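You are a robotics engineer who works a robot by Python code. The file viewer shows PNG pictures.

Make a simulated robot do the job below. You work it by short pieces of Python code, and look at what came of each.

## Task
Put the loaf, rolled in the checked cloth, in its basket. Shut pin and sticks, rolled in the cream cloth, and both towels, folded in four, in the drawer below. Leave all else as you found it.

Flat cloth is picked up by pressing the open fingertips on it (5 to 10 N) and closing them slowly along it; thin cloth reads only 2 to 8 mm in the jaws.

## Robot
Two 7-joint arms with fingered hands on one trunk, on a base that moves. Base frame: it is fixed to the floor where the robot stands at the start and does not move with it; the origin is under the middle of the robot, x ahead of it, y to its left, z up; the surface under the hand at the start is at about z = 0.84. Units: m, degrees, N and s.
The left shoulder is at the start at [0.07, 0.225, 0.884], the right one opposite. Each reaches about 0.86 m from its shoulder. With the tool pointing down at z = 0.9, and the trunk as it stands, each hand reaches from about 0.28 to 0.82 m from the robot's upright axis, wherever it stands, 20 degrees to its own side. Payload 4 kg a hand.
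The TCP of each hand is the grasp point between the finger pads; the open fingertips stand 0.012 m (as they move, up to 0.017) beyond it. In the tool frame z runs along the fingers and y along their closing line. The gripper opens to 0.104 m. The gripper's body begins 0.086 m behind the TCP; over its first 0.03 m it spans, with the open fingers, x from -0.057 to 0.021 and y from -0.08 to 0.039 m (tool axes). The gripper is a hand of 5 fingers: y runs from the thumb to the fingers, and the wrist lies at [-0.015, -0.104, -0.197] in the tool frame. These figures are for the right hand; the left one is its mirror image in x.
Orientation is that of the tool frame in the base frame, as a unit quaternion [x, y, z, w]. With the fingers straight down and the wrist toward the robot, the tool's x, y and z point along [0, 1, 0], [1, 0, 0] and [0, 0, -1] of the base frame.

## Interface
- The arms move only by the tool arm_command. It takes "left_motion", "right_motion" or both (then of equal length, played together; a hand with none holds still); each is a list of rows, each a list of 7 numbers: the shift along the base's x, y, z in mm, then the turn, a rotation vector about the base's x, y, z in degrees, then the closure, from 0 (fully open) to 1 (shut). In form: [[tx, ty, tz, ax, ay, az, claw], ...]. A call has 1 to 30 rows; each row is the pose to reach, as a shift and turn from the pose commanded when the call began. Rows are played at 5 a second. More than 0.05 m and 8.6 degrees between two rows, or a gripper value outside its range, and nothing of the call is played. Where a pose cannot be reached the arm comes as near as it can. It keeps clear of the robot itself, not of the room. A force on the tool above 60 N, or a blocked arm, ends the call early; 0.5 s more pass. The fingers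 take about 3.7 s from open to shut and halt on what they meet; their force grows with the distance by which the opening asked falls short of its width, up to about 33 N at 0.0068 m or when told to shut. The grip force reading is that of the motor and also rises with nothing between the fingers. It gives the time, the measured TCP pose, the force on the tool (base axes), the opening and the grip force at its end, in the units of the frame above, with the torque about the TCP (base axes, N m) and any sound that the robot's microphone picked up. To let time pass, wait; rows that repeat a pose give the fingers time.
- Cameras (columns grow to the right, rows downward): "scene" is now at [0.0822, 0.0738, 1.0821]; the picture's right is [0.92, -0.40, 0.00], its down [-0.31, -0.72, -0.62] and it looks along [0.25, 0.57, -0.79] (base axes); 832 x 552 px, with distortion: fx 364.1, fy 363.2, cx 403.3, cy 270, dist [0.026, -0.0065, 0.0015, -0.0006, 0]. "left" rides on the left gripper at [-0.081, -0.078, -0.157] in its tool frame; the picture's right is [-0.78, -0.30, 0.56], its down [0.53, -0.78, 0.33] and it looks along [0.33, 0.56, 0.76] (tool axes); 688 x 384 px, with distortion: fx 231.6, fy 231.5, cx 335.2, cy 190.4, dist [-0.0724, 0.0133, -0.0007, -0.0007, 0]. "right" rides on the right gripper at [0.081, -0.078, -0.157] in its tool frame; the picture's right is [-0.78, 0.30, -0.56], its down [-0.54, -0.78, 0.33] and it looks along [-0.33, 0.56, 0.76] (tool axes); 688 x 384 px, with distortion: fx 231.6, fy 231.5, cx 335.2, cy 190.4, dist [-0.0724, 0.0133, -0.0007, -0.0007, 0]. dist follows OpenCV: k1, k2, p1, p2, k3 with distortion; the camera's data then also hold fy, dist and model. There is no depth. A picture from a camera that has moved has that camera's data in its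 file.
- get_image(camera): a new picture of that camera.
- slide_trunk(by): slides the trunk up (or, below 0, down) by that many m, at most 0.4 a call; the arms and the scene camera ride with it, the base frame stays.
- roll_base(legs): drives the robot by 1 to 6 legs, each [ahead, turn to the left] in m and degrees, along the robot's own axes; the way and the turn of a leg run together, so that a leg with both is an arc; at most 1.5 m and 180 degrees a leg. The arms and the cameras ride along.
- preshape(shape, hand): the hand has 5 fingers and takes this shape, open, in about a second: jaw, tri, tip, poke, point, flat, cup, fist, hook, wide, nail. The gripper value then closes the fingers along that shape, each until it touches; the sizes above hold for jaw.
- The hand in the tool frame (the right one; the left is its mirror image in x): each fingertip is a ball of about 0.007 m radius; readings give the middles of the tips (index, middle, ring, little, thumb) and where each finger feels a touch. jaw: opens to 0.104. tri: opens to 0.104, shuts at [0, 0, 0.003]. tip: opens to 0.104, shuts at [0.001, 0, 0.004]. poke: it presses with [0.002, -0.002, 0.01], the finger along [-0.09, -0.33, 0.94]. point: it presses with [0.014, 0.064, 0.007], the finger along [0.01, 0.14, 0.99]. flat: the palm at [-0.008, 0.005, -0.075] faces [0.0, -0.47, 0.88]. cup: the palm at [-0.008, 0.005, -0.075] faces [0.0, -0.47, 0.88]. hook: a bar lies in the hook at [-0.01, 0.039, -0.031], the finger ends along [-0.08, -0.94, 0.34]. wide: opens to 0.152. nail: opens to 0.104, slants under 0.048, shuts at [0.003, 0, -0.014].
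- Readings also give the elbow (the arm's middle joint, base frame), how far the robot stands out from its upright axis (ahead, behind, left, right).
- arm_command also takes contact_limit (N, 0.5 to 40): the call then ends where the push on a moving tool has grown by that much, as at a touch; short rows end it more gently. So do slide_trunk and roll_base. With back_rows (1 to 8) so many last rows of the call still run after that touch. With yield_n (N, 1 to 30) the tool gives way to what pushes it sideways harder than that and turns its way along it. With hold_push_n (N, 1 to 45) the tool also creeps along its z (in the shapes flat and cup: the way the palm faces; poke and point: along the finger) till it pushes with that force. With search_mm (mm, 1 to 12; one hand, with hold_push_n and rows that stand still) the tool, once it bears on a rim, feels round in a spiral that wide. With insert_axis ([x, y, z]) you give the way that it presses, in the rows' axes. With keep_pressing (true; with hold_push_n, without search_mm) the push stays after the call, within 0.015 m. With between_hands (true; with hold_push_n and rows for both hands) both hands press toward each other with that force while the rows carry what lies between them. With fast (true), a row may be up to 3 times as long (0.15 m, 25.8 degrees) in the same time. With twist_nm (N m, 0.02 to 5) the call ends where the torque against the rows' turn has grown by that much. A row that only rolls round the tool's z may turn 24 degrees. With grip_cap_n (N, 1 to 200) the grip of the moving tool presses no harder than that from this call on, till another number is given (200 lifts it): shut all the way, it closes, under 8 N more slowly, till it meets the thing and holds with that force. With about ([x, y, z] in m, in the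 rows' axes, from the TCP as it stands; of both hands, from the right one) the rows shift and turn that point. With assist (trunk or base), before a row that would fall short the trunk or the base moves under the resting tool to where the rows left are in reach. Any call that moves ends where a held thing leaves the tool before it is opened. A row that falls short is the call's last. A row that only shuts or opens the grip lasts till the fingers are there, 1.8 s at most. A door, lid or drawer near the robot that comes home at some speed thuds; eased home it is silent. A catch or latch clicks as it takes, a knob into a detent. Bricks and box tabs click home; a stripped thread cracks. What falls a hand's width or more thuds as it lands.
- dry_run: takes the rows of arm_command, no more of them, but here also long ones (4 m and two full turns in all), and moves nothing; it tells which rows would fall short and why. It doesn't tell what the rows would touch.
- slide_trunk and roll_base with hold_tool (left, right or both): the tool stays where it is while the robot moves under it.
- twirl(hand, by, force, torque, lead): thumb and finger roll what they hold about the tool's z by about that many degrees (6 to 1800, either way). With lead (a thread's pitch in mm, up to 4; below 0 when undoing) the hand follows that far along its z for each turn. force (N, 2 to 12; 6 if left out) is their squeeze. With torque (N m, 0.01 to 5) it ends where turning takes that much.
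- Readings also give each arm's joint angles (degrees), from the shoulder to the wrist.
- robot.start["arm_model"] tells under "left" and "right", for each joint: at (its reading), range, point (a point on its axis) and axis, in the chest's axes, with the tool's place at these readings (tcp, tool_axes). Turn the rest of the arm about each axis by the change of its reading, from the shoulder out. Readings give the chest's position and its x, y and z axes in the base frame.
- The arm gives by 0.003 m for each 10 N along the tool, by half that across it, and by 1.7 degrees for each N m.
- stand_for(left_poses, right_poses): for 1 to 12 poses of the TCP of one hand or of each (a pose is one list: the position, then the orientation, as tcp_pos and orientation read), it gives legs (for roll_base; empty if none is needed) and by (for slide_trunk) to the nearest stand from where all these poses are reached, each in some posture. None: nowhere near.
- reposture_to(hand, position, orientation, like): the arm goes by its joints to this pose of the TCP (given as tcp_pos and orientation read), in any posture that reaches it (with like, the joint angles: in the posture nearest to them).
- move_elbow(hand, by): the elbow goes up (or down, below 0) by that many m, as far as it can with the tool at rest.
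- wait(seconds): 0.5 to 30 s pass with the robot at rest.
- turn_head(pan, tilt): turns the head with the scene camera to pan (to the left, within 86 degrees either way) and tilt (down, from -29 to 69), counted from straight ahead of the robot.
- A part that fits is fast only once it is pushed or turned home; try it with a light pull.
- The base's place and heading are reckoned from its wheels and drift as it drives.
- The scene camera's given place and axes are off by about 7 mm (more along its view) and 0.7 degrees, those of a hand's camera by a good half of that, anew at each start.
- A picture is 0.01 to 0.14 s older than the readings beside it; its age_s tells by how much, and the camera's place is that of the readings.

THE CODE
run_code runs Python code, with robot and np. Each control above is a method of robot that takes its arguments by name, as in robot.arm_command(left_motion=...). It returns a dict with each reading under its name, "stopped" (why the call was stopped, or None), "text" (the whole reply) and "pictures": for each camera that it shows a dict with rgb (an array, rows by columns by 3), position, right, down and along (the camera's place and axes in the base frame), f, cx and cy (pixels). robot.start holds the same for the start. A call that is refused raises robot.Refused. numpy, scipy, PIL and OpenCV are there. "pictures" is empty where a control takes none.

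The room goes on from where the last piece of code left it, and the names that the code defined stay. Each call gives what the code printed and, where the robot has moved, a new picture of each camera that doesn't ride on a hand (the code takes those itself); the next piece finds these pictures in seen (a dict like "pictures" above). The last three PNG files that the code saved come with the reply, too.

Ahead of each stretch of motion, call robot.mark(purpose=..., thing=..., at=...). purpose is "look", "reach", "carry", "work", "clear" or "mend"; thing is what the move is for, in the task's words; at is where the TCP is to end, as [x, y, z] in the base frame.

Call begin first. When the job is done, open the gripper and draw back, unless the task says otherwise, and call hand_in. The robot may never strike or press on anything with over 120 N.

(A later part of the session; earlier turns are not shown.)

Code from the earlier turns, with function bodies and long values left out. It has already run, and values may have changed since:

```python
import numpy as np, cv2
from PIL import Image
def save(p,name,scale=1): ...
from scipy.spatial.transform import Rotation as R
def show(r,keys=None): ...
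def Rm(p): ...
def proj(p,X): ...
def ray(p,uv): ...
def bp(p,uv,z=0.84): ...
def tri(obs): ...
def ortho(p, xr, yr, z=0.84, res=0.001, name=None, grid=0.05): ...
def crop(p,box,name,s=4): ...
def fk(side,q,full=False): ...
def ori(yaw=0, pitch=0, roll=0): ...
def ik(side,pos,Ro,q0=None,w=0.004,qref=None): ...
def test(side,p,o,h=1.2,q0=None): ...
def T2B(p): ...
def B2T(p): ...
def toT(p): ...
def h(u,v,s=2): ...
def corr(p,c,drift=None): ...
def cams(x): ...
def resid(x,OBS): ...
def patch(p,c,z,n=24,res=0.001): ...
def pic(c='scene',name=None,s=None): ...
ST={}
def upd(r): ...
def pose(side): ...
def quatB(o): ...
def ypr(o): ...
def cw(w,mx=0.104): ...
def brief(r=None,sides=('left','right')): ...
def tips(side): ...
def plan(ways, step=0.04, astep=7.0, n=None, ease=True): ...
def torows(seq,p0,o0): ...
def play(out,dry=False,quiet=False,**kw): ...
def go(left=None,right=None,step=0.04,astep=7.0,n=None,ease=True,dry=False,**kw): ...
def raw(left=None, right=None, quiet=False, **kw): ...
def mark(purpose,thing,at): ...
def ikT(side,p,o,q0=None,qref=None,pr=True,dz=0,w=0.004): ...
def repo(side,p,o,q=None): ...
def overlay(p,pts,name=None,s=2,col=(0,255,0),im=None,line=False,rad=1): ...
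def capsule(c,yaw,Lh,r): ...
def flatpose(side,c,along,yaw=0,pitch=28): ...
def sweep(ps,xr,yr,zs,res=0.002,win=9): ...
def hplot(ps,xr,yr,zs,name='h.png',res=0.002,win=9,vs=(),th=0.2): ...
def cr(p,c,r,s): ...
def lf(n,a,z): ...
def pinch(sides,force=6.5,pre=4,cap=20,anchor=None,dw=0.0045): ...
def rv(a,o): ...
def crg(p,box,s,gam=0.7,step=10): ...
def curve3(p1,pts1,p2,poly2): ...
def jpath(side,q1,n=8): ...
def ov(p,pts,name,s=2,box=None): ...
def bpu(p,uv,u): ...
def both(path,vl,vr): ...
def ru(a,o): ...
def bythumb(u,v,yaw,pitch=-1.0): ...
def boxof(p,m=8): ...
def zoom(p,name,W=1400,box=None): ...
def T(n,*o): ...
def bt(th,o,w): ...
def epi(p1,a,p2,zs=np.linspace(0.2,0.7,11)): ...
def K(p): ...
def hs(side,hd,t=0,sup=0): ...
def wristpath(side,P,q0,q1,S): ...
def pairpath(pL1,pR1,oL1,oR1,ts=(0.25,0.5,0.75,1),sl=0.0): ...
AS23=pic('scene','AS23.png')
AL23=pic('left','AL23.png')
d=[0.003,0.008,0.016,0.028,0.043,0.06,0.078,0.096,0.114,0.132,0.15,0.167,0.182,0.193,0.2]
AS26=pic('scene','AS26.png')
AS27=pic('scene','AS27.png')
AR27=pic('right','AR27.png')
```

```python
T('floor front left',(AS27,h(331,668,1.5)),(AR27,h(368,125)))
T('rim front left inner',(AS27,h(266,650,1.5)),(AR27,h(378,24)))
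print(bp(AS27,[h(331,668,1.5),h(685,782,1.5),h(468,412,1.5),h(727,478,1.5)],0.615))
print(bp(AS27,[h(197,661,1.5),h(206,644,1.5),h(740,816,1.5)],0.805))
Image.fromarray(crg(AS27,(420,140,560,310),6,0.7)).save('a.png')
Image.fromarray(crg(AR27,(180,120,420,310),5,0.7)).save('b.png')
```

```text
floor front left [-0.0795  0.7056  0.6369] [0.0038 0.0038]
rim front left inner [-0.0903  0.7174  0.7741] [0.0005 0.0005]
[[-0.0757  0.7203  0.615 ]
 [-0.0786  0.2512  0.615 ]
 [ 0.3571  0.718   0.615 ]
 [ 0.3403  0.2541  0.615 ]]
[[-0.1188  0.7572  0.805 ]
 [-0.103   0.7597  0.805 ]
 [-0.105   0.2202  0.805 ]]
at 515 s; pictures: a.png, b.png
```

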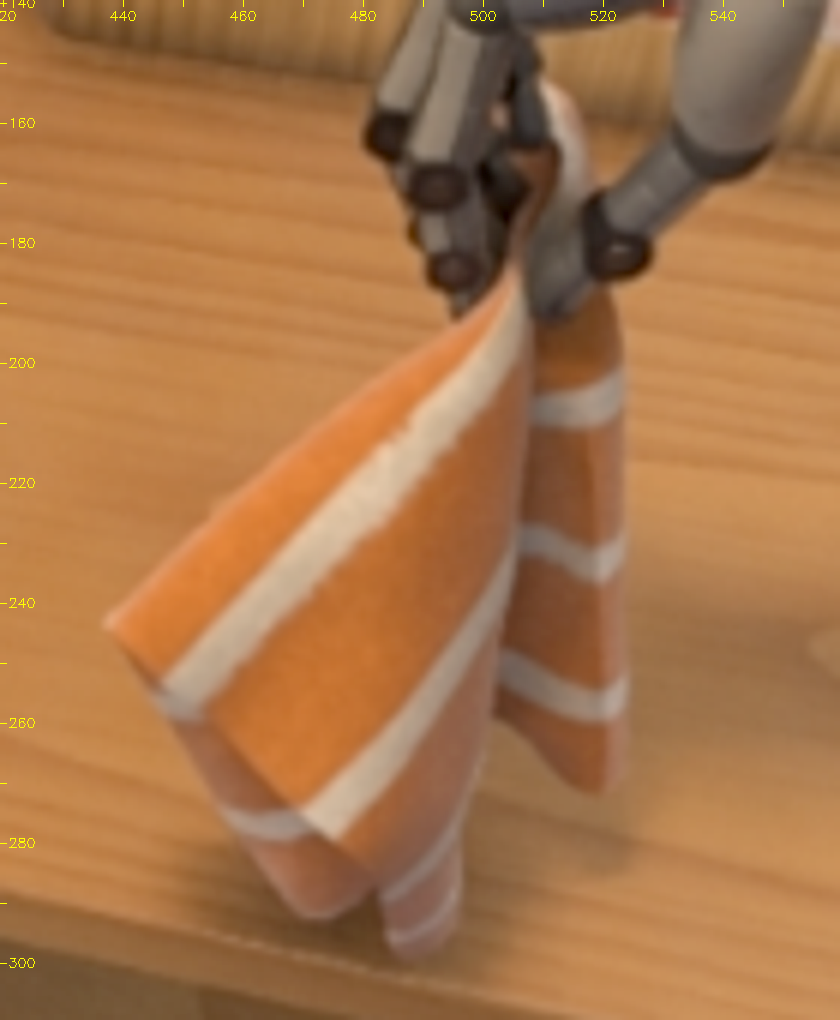

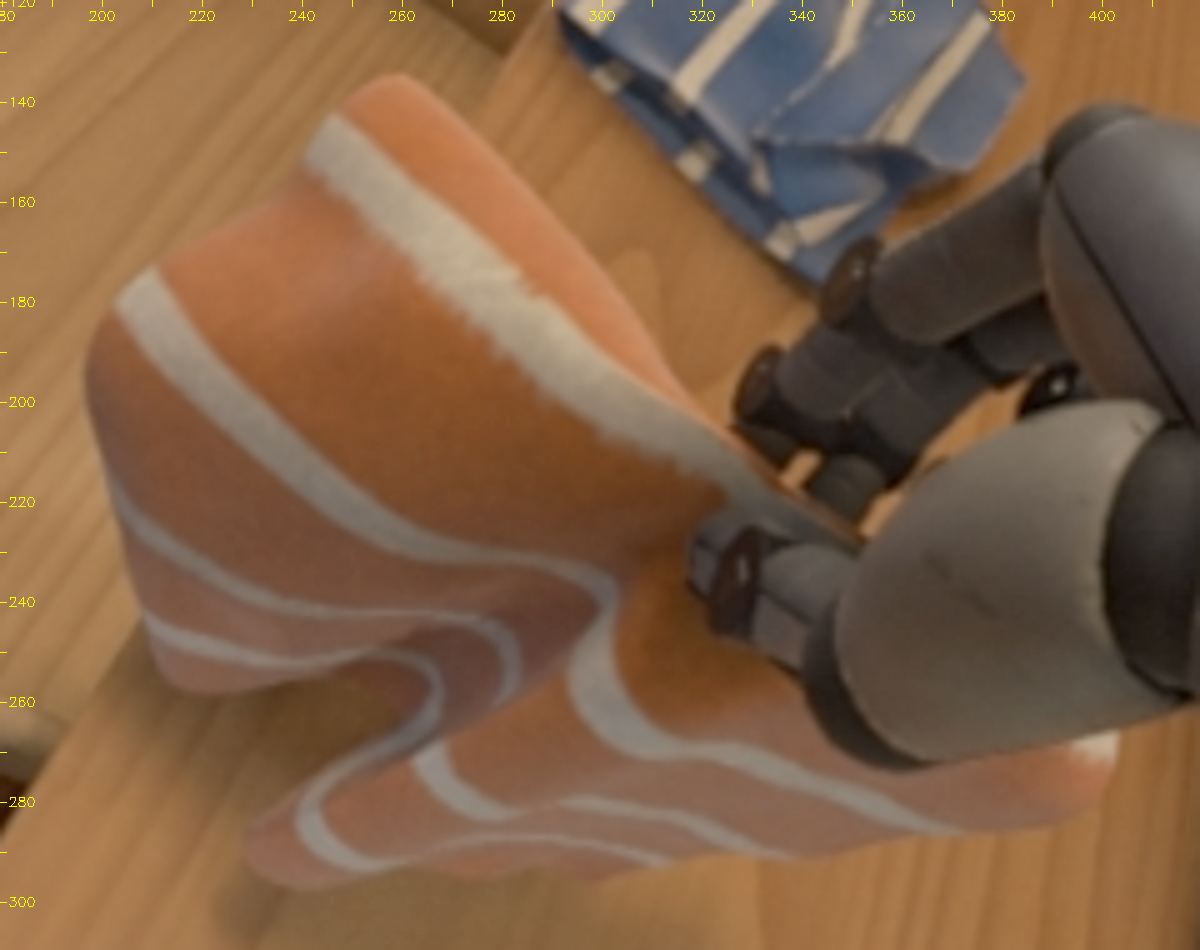

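```python
r4=T('stripe4 rim',(AS27,(448.5,256)),(AR27,(243,147)))
r5=T('stripe5 rim',(AS27,(473,277)),(AR27,(206.5,177)))
sh=T('left shoulder',(AS27,(437.5,243.5)),(AR27,(257,134.5)))
m4=T('stripe4 mid',(AS27,(484,216)),(AR27,(275,179)))
# with the left camera picture taken before the hand went down
print(np.round(proj(AL23,np.array([r4,r5,sh,m4]))*2))
r3=T('stripe3 rim',(AS27,(449,257)),(AL23,h(843,316)))
T('stripe4 rim b',(AS23,(450,256)),(AL23,h(852,249)));T('stripe5 rim b',(AS23,(475,277)),(AL23,h(940,231)))
print(pose('right')[0],np.round(tips('right'),3))
```

```text
stripe4 rim [0.2082 0.3526 0.9787] [0.0013 0.0013]
stripe5 rim [0.1953 0.3109 0.9576] [0.0012 0.0012]
left shoulder [0.2142 0.37   0.9919] [0.0039 0.0039]
stripe4 mid [0.2499 0.3125 1.029 ] [0.0037 0.0037]
[[852. 251.]
 [934. 226.]
 [811. 255.]
 [796. 134.]]
stripe3 rim [0.2473 0.3546 0.9279] [0.0022 0.0022]
stripe4 rim b [0.2094 0.351  0.9787] [0.0001 0.0001]
stripe5 rim b [0.1976 0.3079 0.9528] [0.0018 0.0018]
[0.3072 0.2858 1.0454] [[0.3   0.298 1.042]
 [0.318 0.298 1.043]
 [0.335 0.293 1.045]
 [0.349 0.295 1.058]
 [0.304 0.283 1.046]]
at 515 s; pictures: none, as the robot has not moved
```

```python
def frame(z,y):
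    z=np.array(z,float);z/=np.linalg.norm(z);y=np.array(y,float);y-=z*(y@z);y/=np.linalg.norm(y);return np.c_[np.cross(y,z),y,z]
oG=frame([0.25,-0.52,-0.82],[-0.55,-0.78,0.3]);print(np.round(oG,2),ypr(oG))
G=np.array([0.226,0.338,0.983])
pL,oL=pose('left')
WL=[(pL+[0.0,0,0.001],oL,cw(0.033)),(np.array([-0.178,0.49,0.705]),oL,cw(0.036)),(np.array([-0.18,0.50,0.79]),ori(-5,55),cw(0.04)),(np.array([-0.15,0.51,0.865]),ori(-15,42),cw(0.04)),
    (np.array([0.0,0.48,0.92]),ori(-45,28),cw(0.05)),(np.array([0.13,0.43,1.0]),ori(-90,20),cw(0.06)),(G-0.065*oG[:,2],oG,cw(0.065))]
q=np.array(ST['left_joint angles'])
out=plan({'left':WL})
for a in out['left'][::3]: q=ikT('left',a[0],a[1],q,qref=q)
r=play(out,dry=True)
```

```text
[[ 0.79 -0.56  0.25]
 [-0.37 -0.77 -0.52]
 [ 0.48  0.32 -0.82]] [-115.2954   21.2452   28.6613]
left [-0.141  0.489  0.696] [ -27.   30.  -74.   70. -120. -106.  140.] err 0.000 0.0 elbow [-0.32  0.68  0.94]
left [-0.141  0.489  0.696] [ -27.   30.  -74.   70. -120. -106.  140.] err 0.000 0.0 elbow [-0.32  0.68  0.94]
left [-0.18   0.495  0.751] [ -34.   41.  -77.   88. -121. -103.  131.] err 0.000 0.0 elbow [-0.33  0.73  0.98]
left [-0.162  0.509  0.849] [ -38.   65.  -82.  123. -118.  -89.  119.] err 0.000 0.0 elbow [-0.29  0.82  1.08]
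left [-0.096  0.502  0.892] [ -32.   85.  -77.  142. -106.  -69.  117.] err 0.004 0.9 elbow [-0.21  0.86  1.16]
left [-0.006  0.482  0.917] [-15.  97. -57. 142. -98. -34. 141.] err 0.029 5.8 elbow [-0.17  0.86  1.22]
left [0.053 0.464 0.95 ] [ 10.  93. -45. 142. -65.   7. 126.] err 0.010 1.9 elbow [-0.18  0.86  1.21]
left [0.102 0.444 0.983] [ 33.  75. -44. 132. -70.  41. 136.] err 0.000 0.0 elbow [-0.13  0.84  1.13]
left [0.146 0.421 1.008] [ 46.  59. -45. 118. -66.  61. 126.] err 0.000 0.0 elbow [-0.05  0.81  1.09]
left [0.184 0.394 1.026] [ 50.  50. -45. 110. -65.  67. 109.] err 0.000 0.0 elbow [-0.01  0.77  1.07]
left [0.21  0.372 1.036] [ 53.  43. -45. 104. -65.  71.  96.] err 0.000 0.0 elbow [0.02 0.74 1.06]
31 rows; left hand would fall short: row 8, 9, 10, 11, 12, 13, 14, 15, 16 (row 8: joint 4 at its end (1 is at the shoulder); short by 0.063 m and 11.0 degrees; another posture of the arm reaches the last pose; with assist the robot looks for a place from which the rows are in reach)
left fingertips at the last pose, as now bent (base frame): [[0.116, 0.396, 1.036], [0.13, 0.398, 1.042], [0.143, 0.389, 1.054], [0.149, 0.388, 1.072], [0.128, 0.413, 1.033]]
at 515 s; pictures: scene
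```

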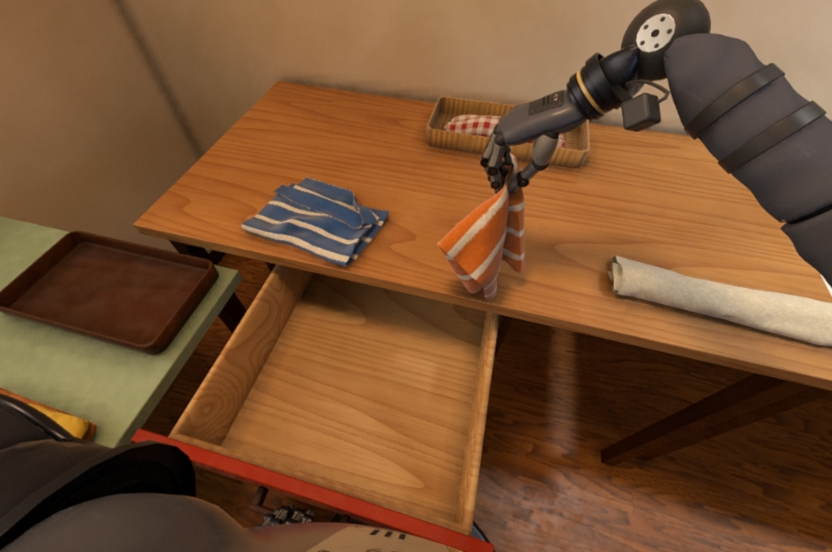

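```python
WL=[(pL+[0.0,0,0.001],oL,cw(0.033)),(np.array([-0.178,0.49,0.705]),oL,cw(0.036)),(np.array([-0.18,0.495,0.80]),ori(0,62),cw(0.04)),(np.array([-0.14,0.50,0.88]),ori(0,58),cw(0.04)),
    (np.array([0.03,0.50,0.895]),ori(0,45),cw(0.045)),(np.array([0.165,0.49,0.93]),ori(-10,22),cw(0.05)),(np.array([0.19,0.45,1.0]),ori(-55,10,10),cw(0.06)),(G-0.065*oG[:,2],oG,cw(0.065))]
q=np.array(ST['left_joint angles'])
out=plan({'left':WL},0.045,8)
for a in out['left'][::2]+out['left'][-1:]: q=ikT('left',a[0],a[1],q,qref=q)
r=play(out,dry=True)
```

```text
left [-0.141  0.489  0.696] [ -27.   30.  -74.   70. -120. -106.  140.] err 0.000 0.0 elbow [-0.32  0.68  0.94]
left [-0.141  0.489  0.696] [ -27.   30.  -74.   70. -120. -106.  140.] err 0.000 0.0 elbow [-0.32  0.68  0.94]
left [-0.161  0.49   0.7  ] [ -28.   29.  -75.   69. -121. -109.  140.] err 0.000 0.0 elbow [-0.33  0.68  0.94]
left [-0.18   0.493  0.759] [ -34.   38.  -76.   86. -123. -107.  131.] err 0.000 0.0 elbow [-0.34  0.72  0.97]
left [-0.169  0.498  0.843] [ -39.   49.  -78.  109. -126. -103.  119.] err 0.000 0.0 elbow [-0.33  0.77  1.02]
left [-0.121  0.5    0.884] [ -38.   56.  -77.  125. -121.  -95.  112.] err 0.000 0.0 elbow [-0.31  0.79  1.04]
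left [-0.044  0.5    0.889] [ -31.   60.  -71.  136. -104.  -85.  107.] err 0.000 0.0 elbow [-0.28  0.81  1.04]
left [0.038 0.5   0.896] [-19.  61. -64. 142. -80. -76.  99.] err 0.006 1.1 elbow [-0.24  0.81  1.03]
left [0.126 0.495 0.914] [  5.  64. -58. 142. -37. -64.  86.] err 0.025 2.5 elbow [-0.17  0.82  1.04]
left [0.168 0.488 0.935] [ 27.  66. -55. 142.   6. -62.  67.] err 0.012 0.8 elbow [-0.11  0.82  1.07]
left [0.178 0.478 0.958] [ 36.  69. -55. 142.  23. -56.  51.] err 0.001 0.1 elbow [-0.1   0.83  1.1 ]
left [0.184 0.466 0.981] [ 46.  68. -55. 139.  43. -53.  31.] err 0.000 0.0 elbow [-0.08  0.83  1.11]
left [0.189 0.452 0.998] [ 54.  65. -56. 134.  61. -55.  11.] err 0.000 0.0 elbow [-0.06  0.82  1.12]
left [0.194 0.439 1.009] [ 55.  64. -55. 130.  74. -50.  -9.] err 0.000 0.0 elbow [-0.05  0.82  1.12]
left [0.199 0.424 1.019] [ 54.  62. -52. 125.  89. -49. -31.] err 0.000 0.0 elbow [-0.05  0.81  1.11]
left [0.203 0.408 1.028] [ 53.  57. -49. 119. 101. -53. -51.] err 0.000 0.0 elbow [-0.03  0.8   1.1 ]
left [0.207 0.392 1.034] [ 53.  51. -47. 112. 110. -60. -69.] err 0.000 0.0 elbow [-0.01  0.78  1.08]
left [0.209 0.375 1.036] [ 54.  46. -46. 105. 116. -68. -82.] err 0.000 0.0 elbow [0.01 0.75 1.07]
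left [0.21  0.372 1.036] [ 54.  44. -46. 104. 117. -70. -85.] err 0.000 0.0 elbow [0.02 0.75 1.07]
36 rows; left hand would fall short: row 8, 9, 10, 11, 12, 13, 14, 15, 16, 17, 18 (row 8: joint 4 at its end (1 is at the shoulder); short by 0.053 m and 7.0 degrees; another posture of the arm reaches the last pose; with assist the robot looks for a place from which the rows are in reach)
left fingertips at the last pose, as now bent (base frame): [[0.116, 0.396, 1.036], [0.13, 0.398, 1.042], [0.143, 0.389, 1.054], [0.149, 0.388, 1.072], [0.128, 0.413, 1.033]]
at 515 s; pictures: scene
```

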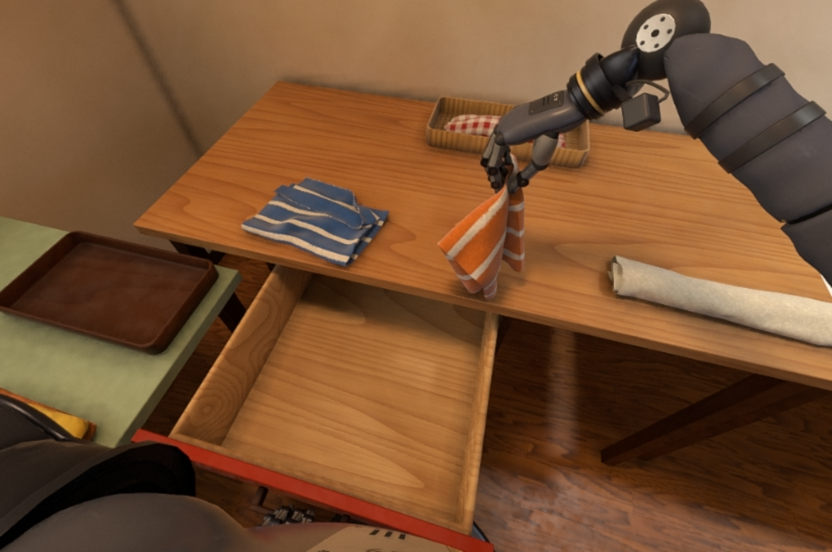

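```python
WL=[(pL+[0.0,0,0.001],oL,cw(0.033)),(np.array([-0.178,0.49,0.705]),oL,cw(0.036)),(np.array([-0.18,0.495,0.80]),ori(0,63),cw(0.04)),(np.array([-0.13,0.50,0.878]),ori(0,62),cw(0.04)),
    (np.array([0.06,0.50,0.888]),ori(0,62),cw(0.045)),(np.array([0.17,0.495,0.895]),ori(-5,42),cw(0.05)),(np.array([0.20,0.485,0.925]),ori(-20,18),cw(0.05)),(np.array([0.20,0.45,1.0]),ori(-60,10,10),cw(0.06)),(G-0.065*oG[:,2],oG,cw(0.065))]
q=np.array(ST['left_joint angles'])
out=plan({'left':WL},0.045,8)
for a in out['left'][::2]+out['left'][-1:]:
    q=ikT('left',a[0],a[1],q,qref=q)
    print('      wrist',np.round(a[0]+a[1]@[0.015,-0.104,-0.197],3),'cam',np.round(a[0]+a[1]@[-0.081,-0.078,-0.157],3))
r=play(out,dry=True)
```

```text
left [-0.141  0.489  0.696] [ -27.   30.  -74.   70. -120. -106.  140.] err 0.000 0.0 elbow [-0.32  0.68  0.94]
      wrist [-0.364  0.503  0.683] cam [-0.316  0.407  0.689]
left [-0.141  0.489  0.696] [ -27.   30.  -74.   70. -120. -106.  140.] err 0.000 0.0 elbow [-0.32  0.68  0.94]
      wrist [-0.364  0.503  0.683] cam [-0.316  0.407  0.689]
left [-0.165  0.49   0.7  ] [ -29.   29.  -75.   68. -121. -109.  140.] err 0.000 0.0 elbow [-0.33  0.68  0.94]
      wrist [-0.388  0.503  0.688] cam [-0.34   0.408  0.693]
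left [-0.18   0.493  0.764] [ -34.   38.  -76.   87. -124. -107.  130.] err 0.000 0.0 elbow [-0.34  0.72  0.98]
      wrist [-0.403  0.508  0.758] cam [-0.355  0.412  0.763]
left [-0.164  0.498  0.847] [ -38.   49.  -77.  109. -127. -103.  119.] err 0.000 0.0 elbow [-0.33  0.77  1.02]
      wrist [-0.386  0.513  0.846] cam [-0.339  0.417  0.85 ]
left [-0.107  0.5    0.881] [ -35.   54.  -75.  121. -123.  -96.  115.] err 0.000 0.0 elbow [-0.31  0.79  1.03]
      wrist [-0.33   0.515  0.881] cam [-0.282  0.419  0.886]
left [-0.029  0.5    0.885] [ -28.   56.  -70.  127. -112.  -88.  113.] err 0.000 0.0 elbow [-0.28  0.79  1.02]
      wrist [-0.251  0.515  0.885] cam [-0.204  0.419  0.89 ]
left [0.055 0.5   0.888] [ -18.   55.  -64.  128. -100.  -78.  112.] err 0.000 0.0 elbow [-0.25  0.79  1.01]
      wrist [-0.168  0.515  0.888] cam [-0.12   0.419  0.893]
left [0.139 0.497 0.892] [ -5.  58. -58. 134. -68. -65. 100.] err 0.000 0.0 elbow [-0.2   0.8   1.01]
      wrist [-0.077  0.524  0.941] cam [-0.035  0.426  0.934]
left [0.18  0.493 0.899] [ 10.  62. -56. 137. -35. -58.  86.] err 0.000 0.0 elbow [-0.15  0.81  1.04]
      wrist [-0.017  0.536  0.994] cam [0.014 0.435 0.977]
left [0.197 0.489 0.914] [ 25.  66. -57. 137.  -2. -54.  70.] err 0.000 0.0 elbow [-0.12  0.82  1.07]
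      wrist [0.029 0.549 1.048] cam [0.042 0.446 1.022]
left [0.2   0.482 0.933] [ 38.  67. -58. 136.  24. -51.  52.] err 0.000 0.0 elbow [-0.1   0.83  1.1 ]
      wrist [0.061 0.559 1.091] cam [0.054 0.457 1.057]
left [0.2   0.471 0.961] [ 47.  68. -59. 134.  43. -48.  32.] err 0.000 0.0 elbow [-0.08  0.83  1.12]
      wrist [0.081 0.566 1.125] cam [0.051 0.471 1.084]
left [0.2   0.458 0.989] [ 55.  66. -59. 131.  62. -50.  10.] err 0.000 0.0 elbow [-0.06  0.82  1.13]
      wrist [0.103 0.564 1.16 ] cam [0.054 0.482 1.113]
left [0.2   0.444 1.005] [ 58.  64. -59. 127.  77. -50.  -9.] err 0.000 0.0 elbow [-0.05  0.82  1.13]
      wrist [0.123 0.565 1.177] cam [0.058 0.497 1.125]
left [0.201 0.429 1.017] [ 57.  63. -56. 124.  90. -49. -31.] err 0.000 0.0 elbow [-0.05  0.81  1.12]
      wrist [0.141 0.572 1.178] cam [0.066 0.518 1.123]
left [0.203 0.412 1.026] [ 55.  59. -52. 118. 103. -52. -52.] err 0.000 0.0 elbow [-0.03  0.8   1.11]
      wrist [0.165 0.572 1.178] cam [0.084 0.533 1.119]
left [0.206 0.394 1.033] [ 55.  53. -50. 112. 112. -59. -69.] err 0.000 0.0 elbow [-0.01  0.78  1.09]
      wrist [0.194 0.565 1.176] cam [0.111 0.543 1.112]
left [0.209 0.376 1.036] [ 55.  47. -49. 106. 117. -67. -83.] err 0.000 0.0 elbow [0.01 0.76 1.08]
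      wrist [0.224 0.552 1.172] cam [0.142 0.544 1.103]
left [0.21  0.372 1.036] [ 56.  45. -49. 104. 118. -69. -85.] err 0.000 0.0 elbow [0.02 0.75 1.08]
      wrist [0.23  0.548 1.171] cam [0.15  0.543 1.101]
38 rows; every row is in reach
left fingertips at the last pose, as now bent (base frame): [[0.116, 0.396, 1.036], [0.13, 0.398, 1.042], [0.143, 0.389, 1.054], [0.149, 0.388, 1.072], [0.128, 0.413, 1.033]]
at 515 s; pictures: scene
```

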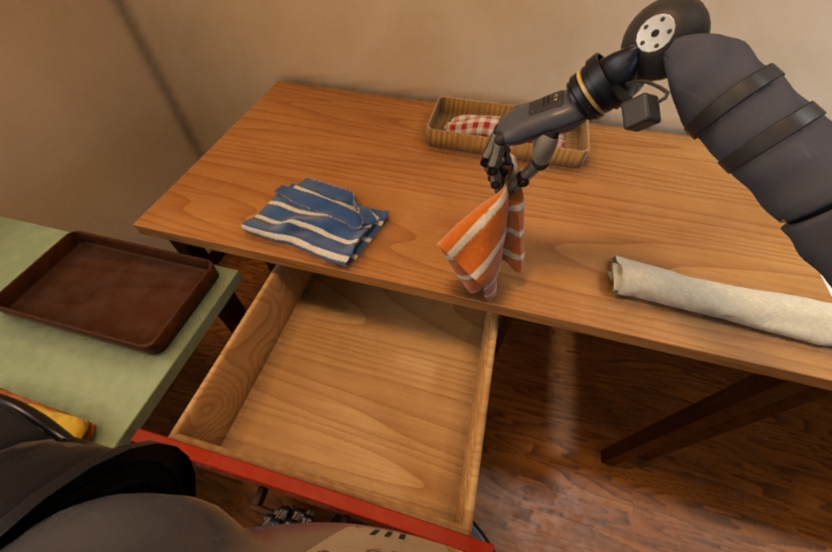

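```python
mark('clear','drawer',[-0.178,0.49,0.705])
r=raw(left=[[0.002,0,0,cw(0.015)],[0.002,0,0,cw(0.033)],[0.002,0,0,cw(0.033)]],quiet=True);brief(r,('left',))
mark('reach','orange towel',G)
r=go(left=WL[1:],step=0.045,astep=8)
AL28=pic('left','AL28.png');AS28=pic('scene','AS28.png');AR28=pic('right','AR28.png')
```

```text
t 516.3 stopped: None ['left_mean force: [2.13, 0.53, 0.03]', 'right_mean force: [-0.57, -0.28, -1.01]', "left joints allow a turn about the tool's z of: [120.0, -40.0]"]
  left [-0.146   0.4856  0.6975] ypr [ 0.1 65.6  0.1] F [2.2 0.1 0. ] w 0.0324 g 0.0 q [ -27.   30.  -74.   70. -120. -107.  140.] el [-0.32  0.68  0.94]
t 524.1 stopped: None ["left joints allow a turn about the tool's z of: [130.0, -50.0]"]
  left [0.2101 0.3717 1.0365] ypr [-115.2   21.5   28.7] F [2.3 1.8 2.2] w 0.0672 g 0.1 q [ 55.  45. -48. 104. 118. -69. -86.] el [0.01 0.75 1.07]
at 524 s; pictures: scene, AL28.png, AS28.png, AR28.png
```

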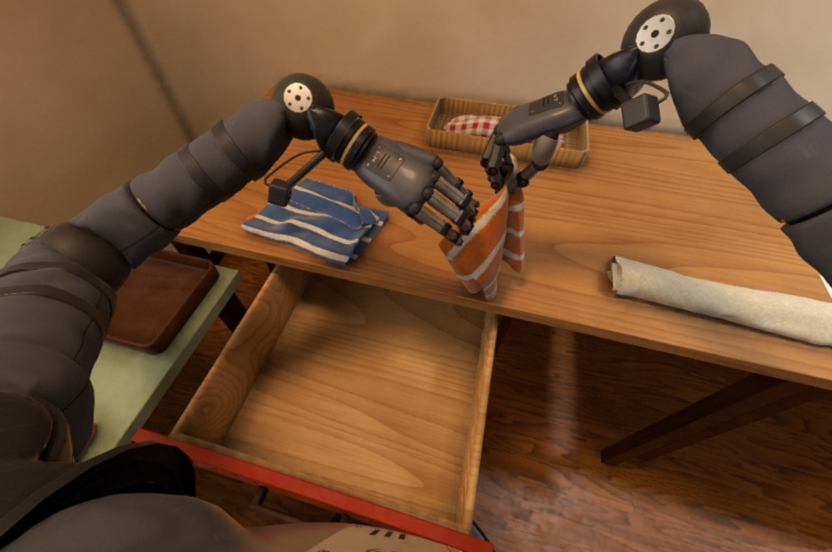

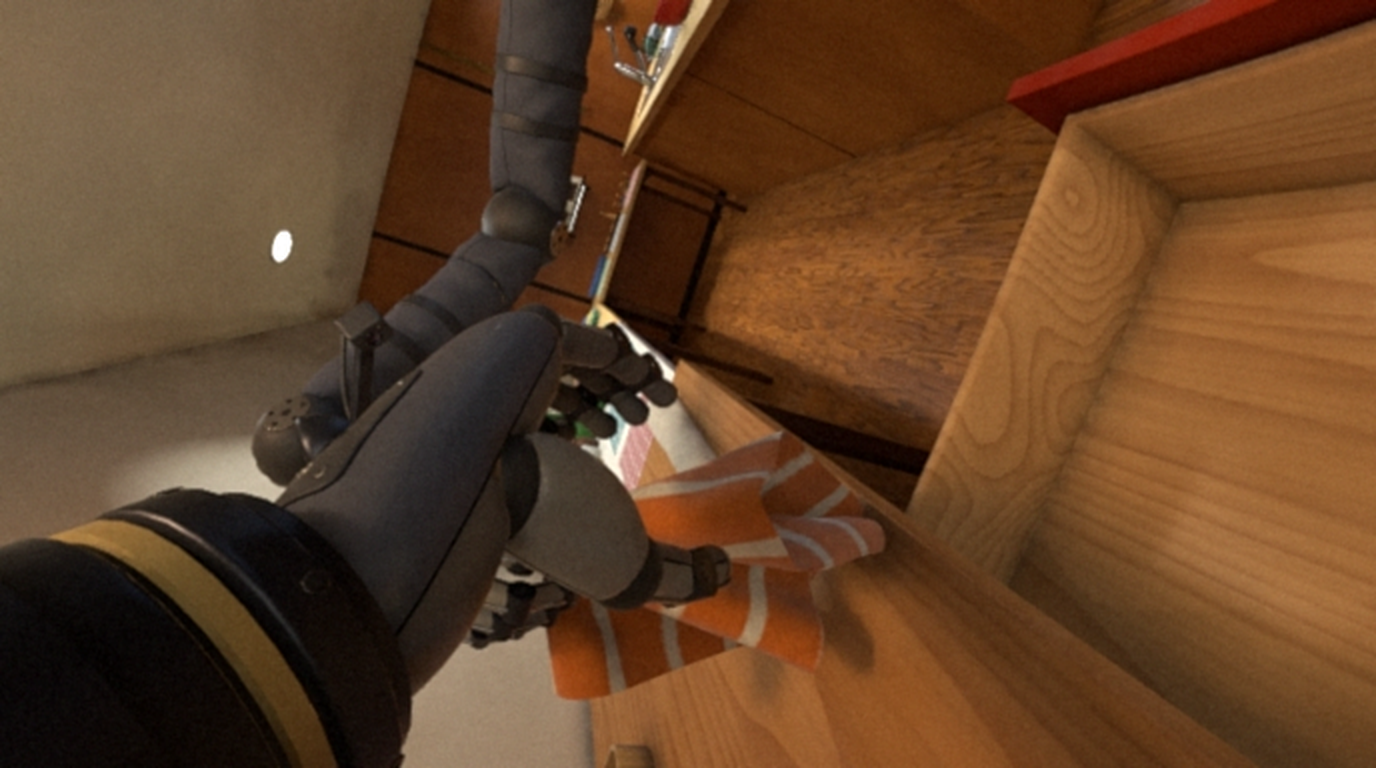

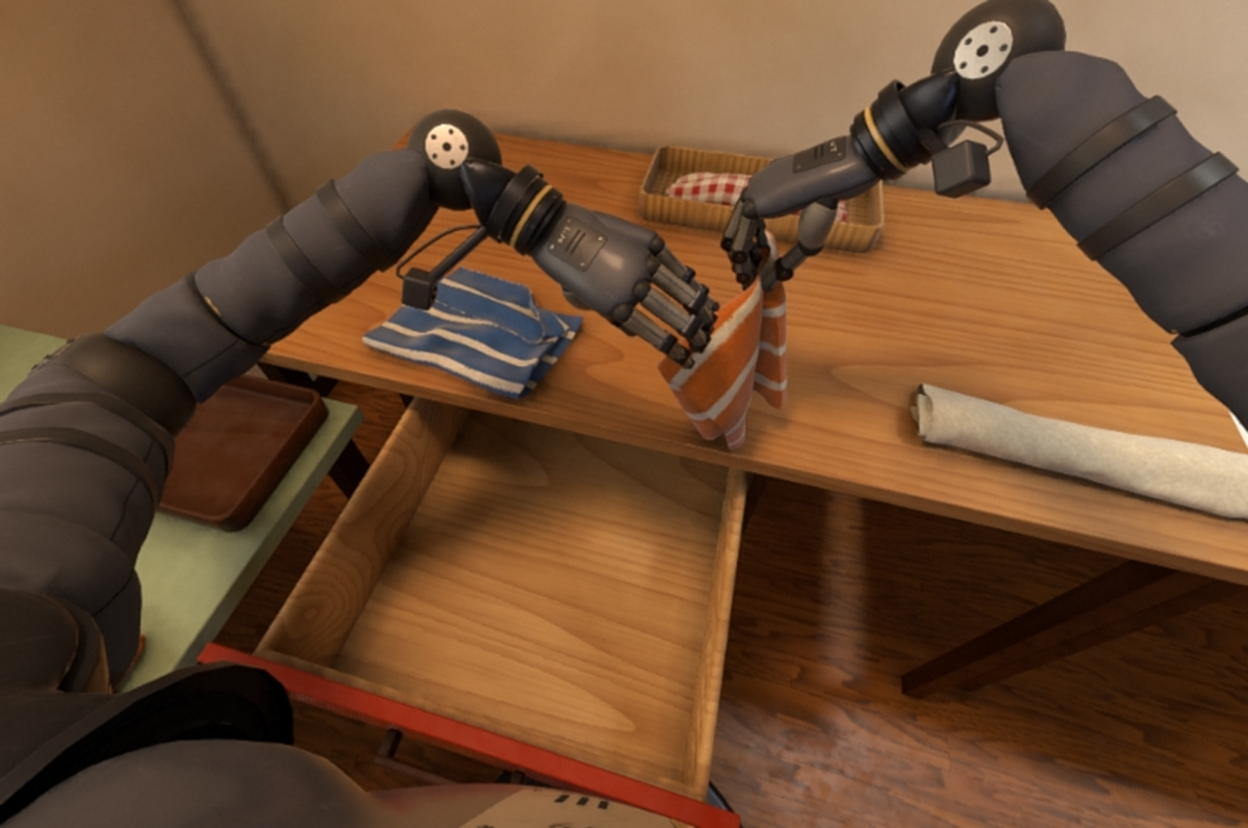

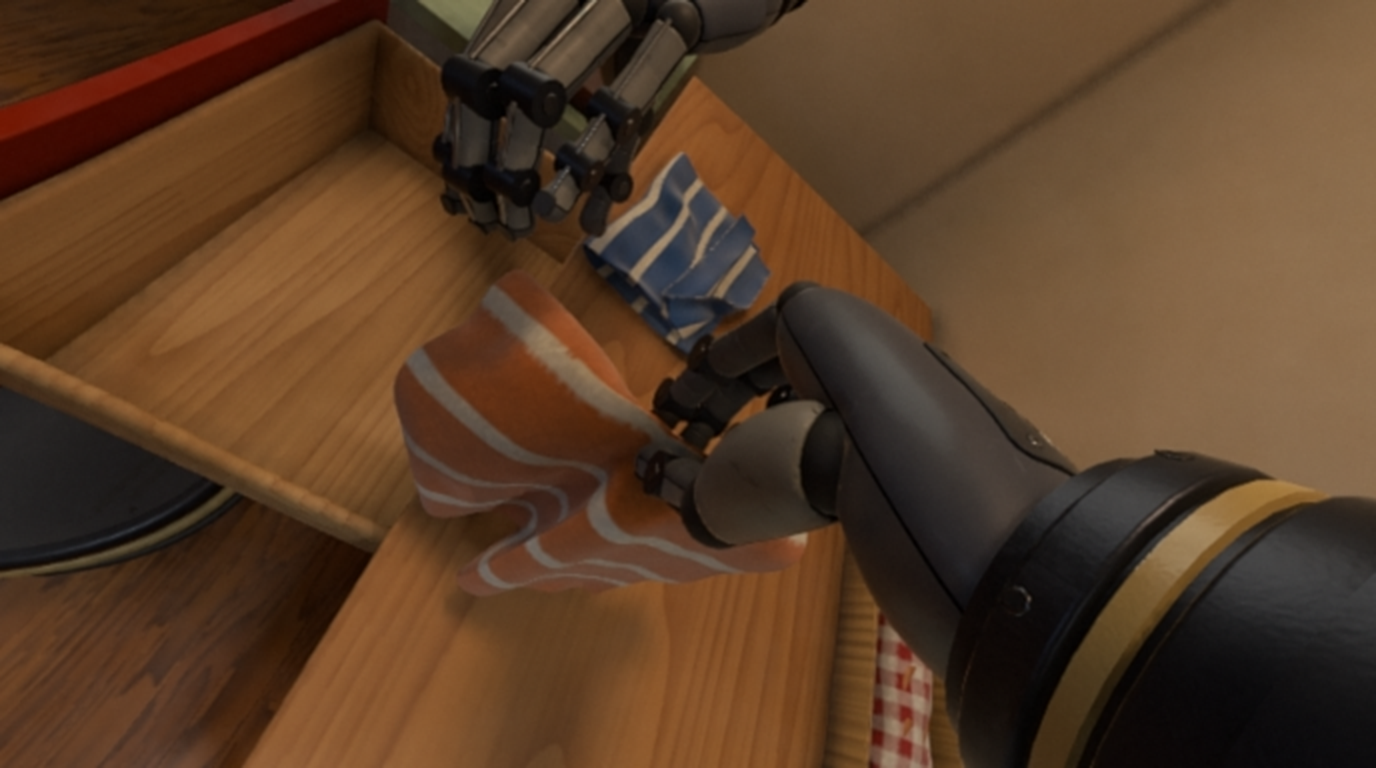

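```python
Image.fromarray(crg(AL28,(300,200,460,350),7,0.7)).save('a.png')
Image.fromarray(crg(AL23,(360,30,500,190),6,0.7)).save('b.png')
T('floor front right',(AL28,h(1178,203)),(AS28,h(685,782,1.5)));T('rim front right',(AL28,h(1068,116)),(AS28,h(709,801,1.5)))
```

```text
floor front right [-0.0832  0.2553  0.6231] [0.0049 0.0049]
rim front right [-0.1011  0.2425  0.7651] [0.0017 0.0017]
at 524 s; pictures: a.png, b.png
```

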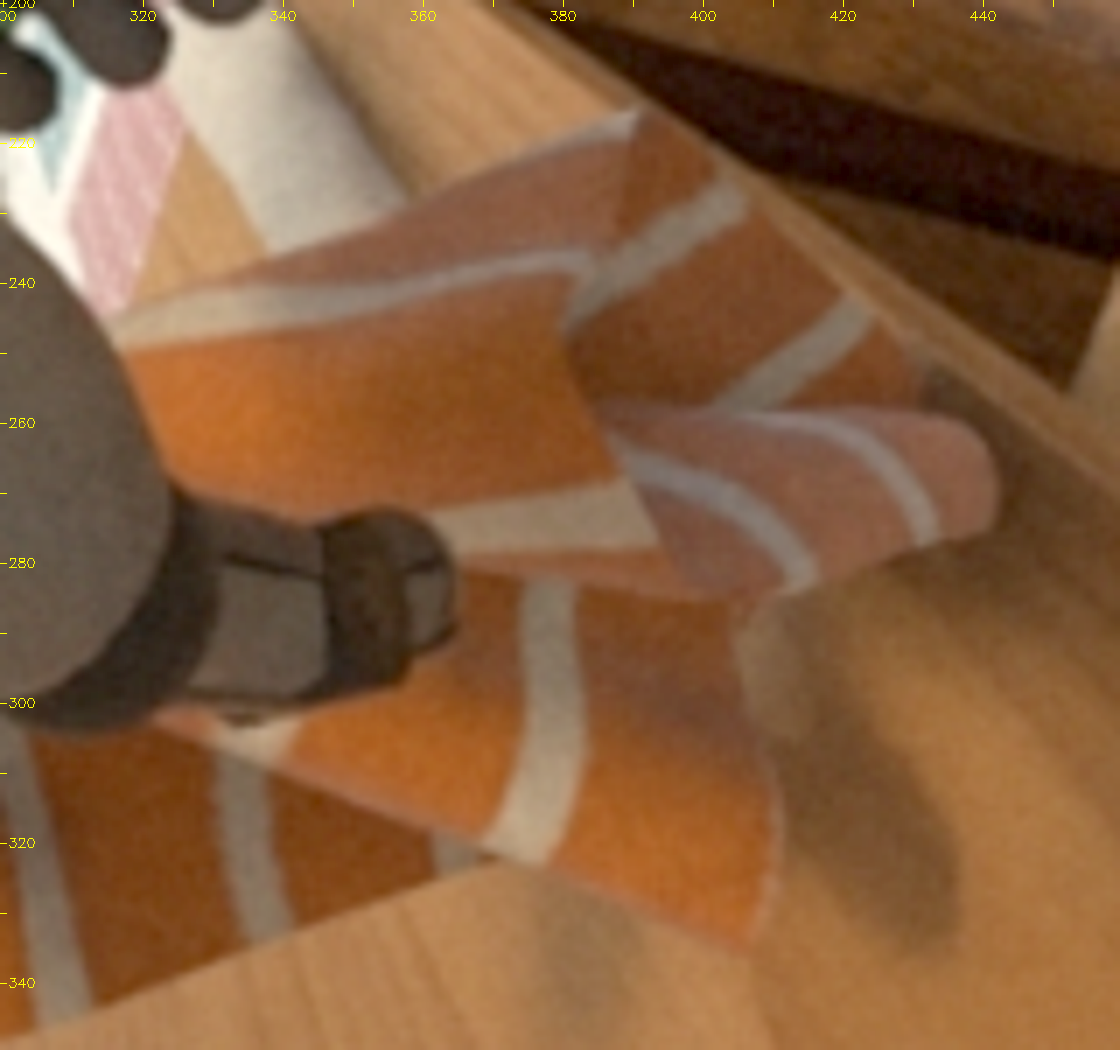

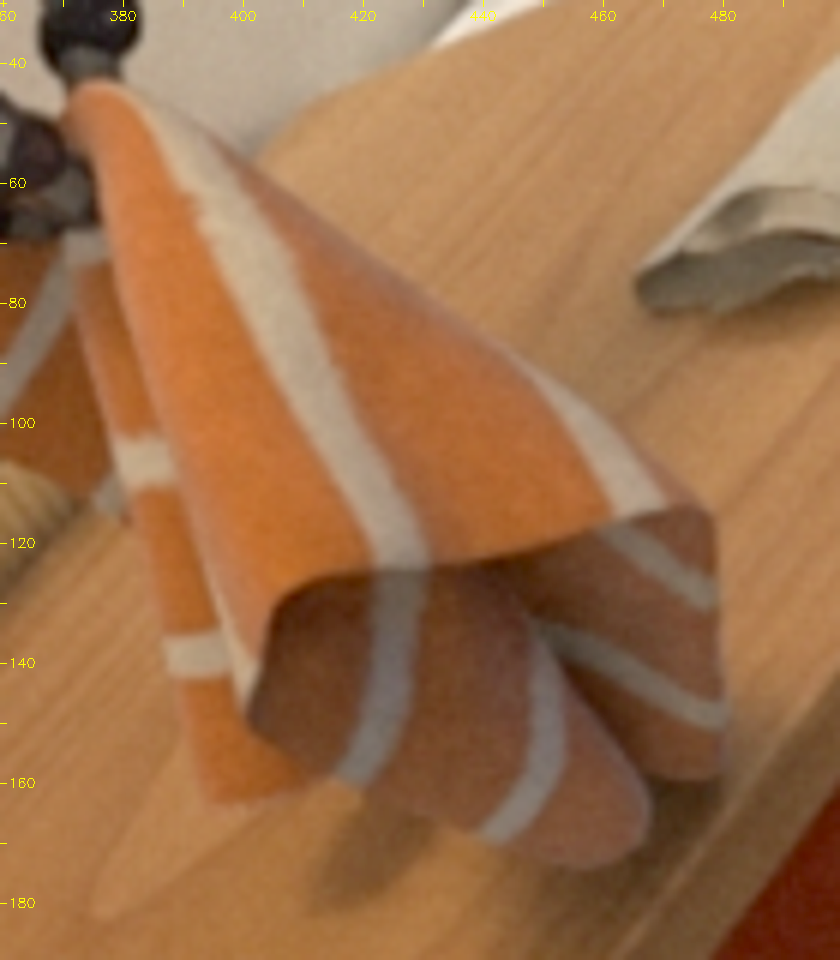

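```python
p,o=pose('left')
rim={}
for n,a,b in (('s6',(478,129),(404,226.5)),('s5',(465,114.5),(388.5,217)),('s4',(426,124),(383,237)),('sh',(406,129),(380,248)),('s3',(401.5,145),(391,272)),('s2',(417,160),(414,283))):
    rim[n]=T(n,(AL23,a),(AL28,b));print('    tool',np.round(o.T@(rim[n]-p),4))
apex=np.array([0.304,0.291,1.062]);print('apex',np.round(o.T@(apex-p),4))
```

```text
s6 [0.2095 0.2898 0.9173] [0.001 0.001]
    tool [-0.0271  0.025   0.1399]
s5 [0.1982 0.3106 0.9572] [0.0012 0.0012]
    tool [-0.0247  0.0281  0.0937]
s4 [0.2118 0.3486 0.9783] [0.0011 0.0011]
    tool [-0.018  -0.0019  0.06  ]
sh [0.2163 0.3688 0.9898] [0.0009 0.0009]
    tool [-0.0163 -0.0162  0.0412]
s3 [0.2366 0.3713 0.9693] [0.0019 0.0019]
    tool [-0.011  -0.0359  0.0617]
s2 [0.2521 0.3563 0.9256] [0.0012 0.0012]
    tool [-0.0141 -0.0471  0.1091]
apex [0.1169 0.018  0.0446]
at 524 s; pictures: none, as the robot has not moved
```

```python
p,o=pose('left')
oG2=o@R.from_euler('x',17,degrees=True).as_matrix();print(np.round(o.T@oG2,2),ypr(oG2))
G2=p+o@np.array([0.006,-0.002,0.084])
W=[(G2-0.055*oG2[:,2],oG2,cw(0.084)),(G2,oG2,cw(0.084))]
r=go(left=W,step=0.02,dry=True)
if 'every row' in r['text']:
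    mark('reach','orange towel',G2)
    r=go(left=W,step=0.02)
    AL29=pic('left');AR29=pic('right');AS29=pic('scene')
    Image.fromarray(crg(AL29,(260,150,460,350),5,0.7)).save('a.png')
    Image.fromarray(crg(AR29,(140,40,420,310),4,0.7)).save('b.png')
    Image.fromarray(crg(AS29,(380,130,560,310),5,0.7)).save('c.png')
```

```text
[[ 1.    0.    0.  ]
 [ 0.    0.96 -0.29]
 [ 0.    0.29  0.96]] [-115.1809    4.4541   28.684 ]
7 rows; every row is in reach
left fingertips at the last pose, as now bent (base frame): [[0.15, 0.332, 0.966], [0.164, 0.329, 0.974], [0.176, 0.326, 0.986], [0.183, 0.323, 1.003], [0.175, 0.407, 0.965]]
t 526.0 stopped: None ["left joints allow a turn about the tool's z of: [210.0, -160.0]"]
  left [0.2371 0.3275 0.9695] ypr [-115.1    4.4   28.6] F [0.4 0.6 2.3] w 0.0869 g 0.1 q [ 60.  38. -61. 105.  93. -61. -71.] el [0.04 0.72 1.07]
at 526 s; pictures: scene, a.png, b.png, c.png
```

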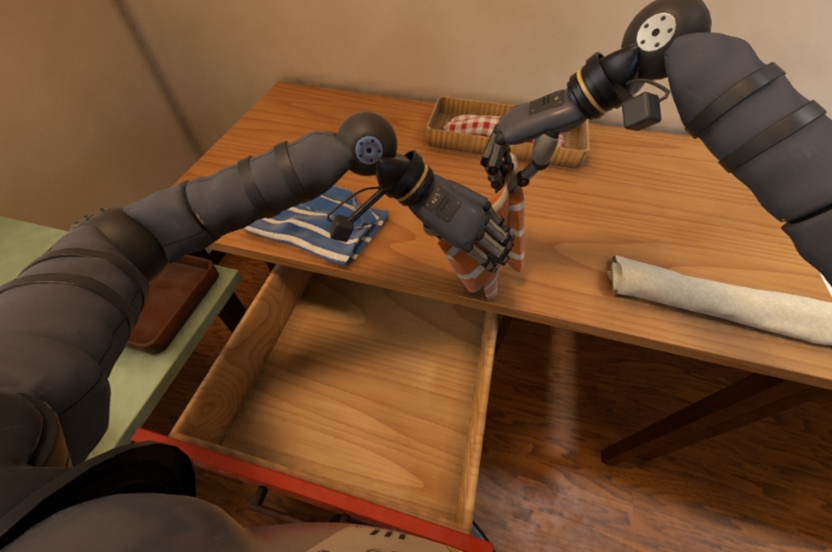

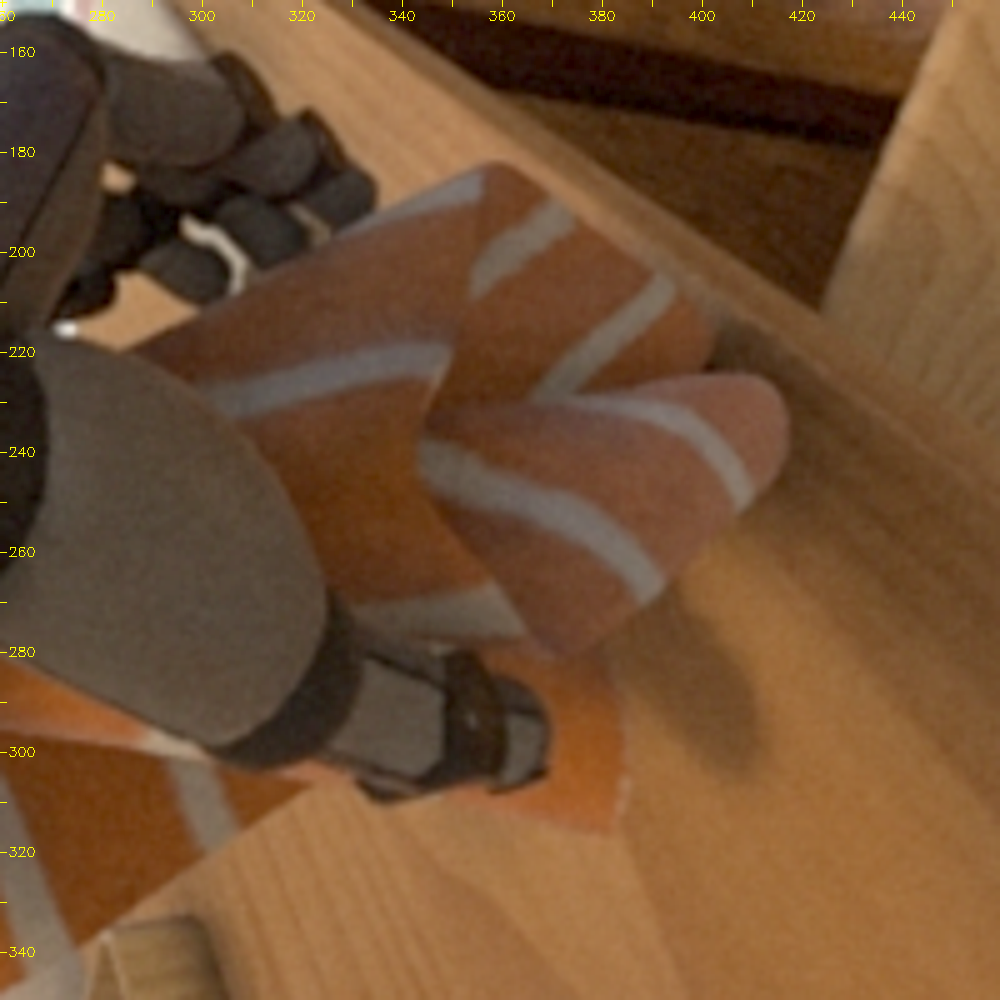

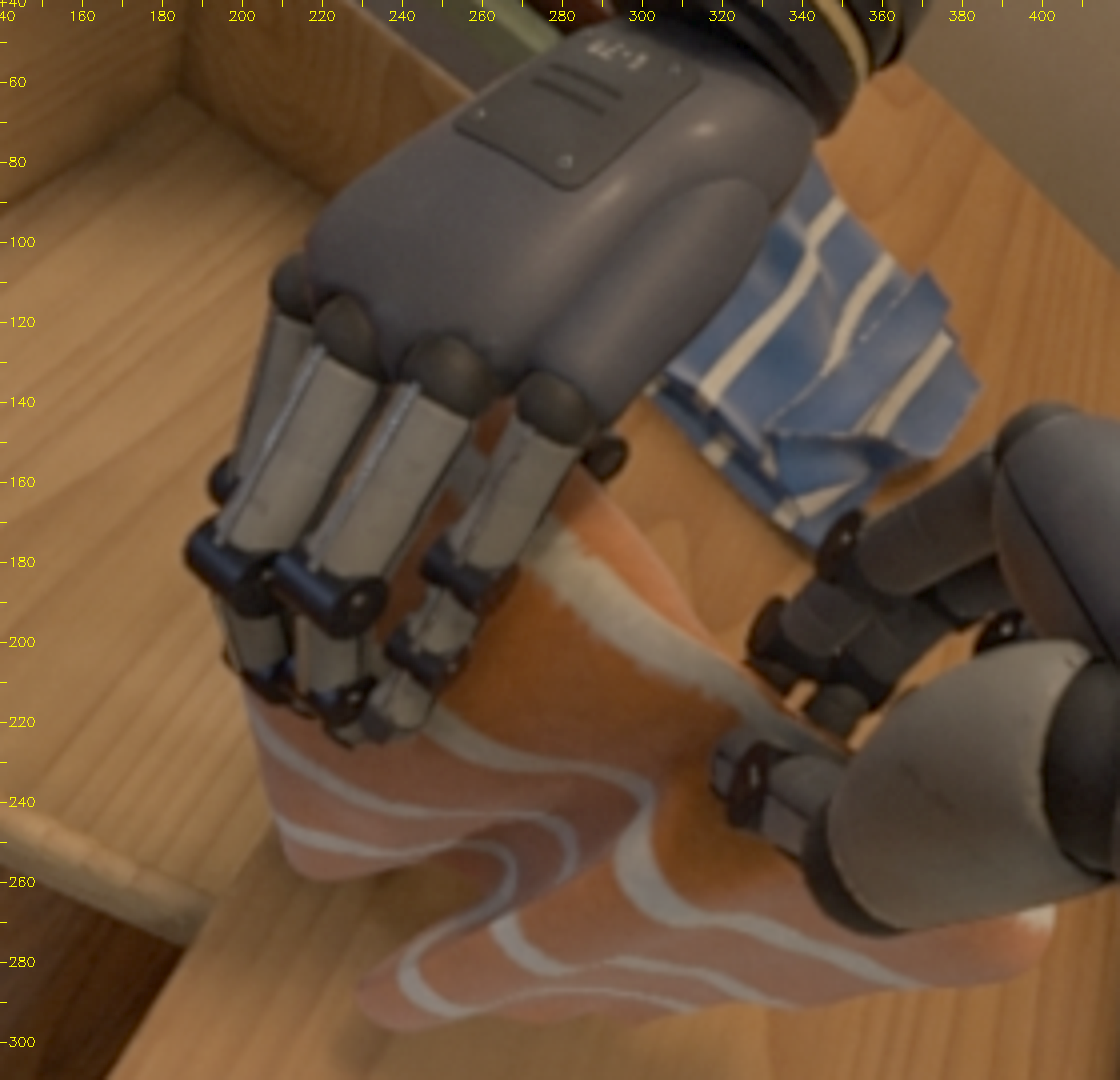

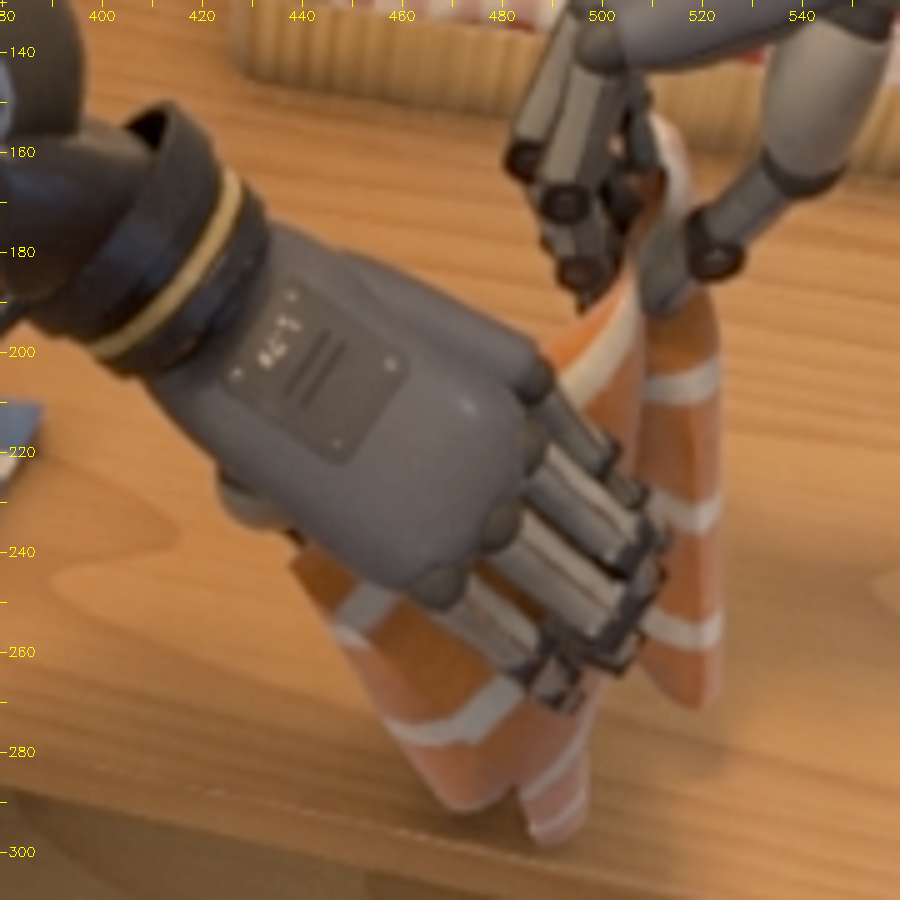

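```python
r=raw(left=[[0,0,0,cw(w)] for w in (0.07,0.055,0.04,0.025,0.016,0,0,0)],grip_cap_n=20)
AL30=pic('left');AR30=pic('right');AS30=pic('scene')
Image.fromarray(crg(AL30,(260,150,460,350),5,0.7)).save('a.png')
Image.fromarray(crg(AR30,(140,40,420,310),4,0.7)).save('b.png')
Image.fromarray(crg(AS30,(380,130,560,310),5,0.7)).save('c.png')
```

```text
t 529.1 stopped: None ['left_mean force: [0.42, 0.65, 2.49]', 'right_mean force: [-0.99, 0.23, -0.39]', "left joints allow a turn about the tool's z of: [210.0, -160.0]"]
  left [0.237  0.3275 0.9696] ypr [-115.1    4.4   28.6] F [0.6 0.2 2.8] w 0.0079 g 20.0 q [ 60.  38. -61. 105.  93. -61. -71.] el [0.04 0.72 1.07]
at 530 s; pictures: scene, a.png, b.png, c.png
```

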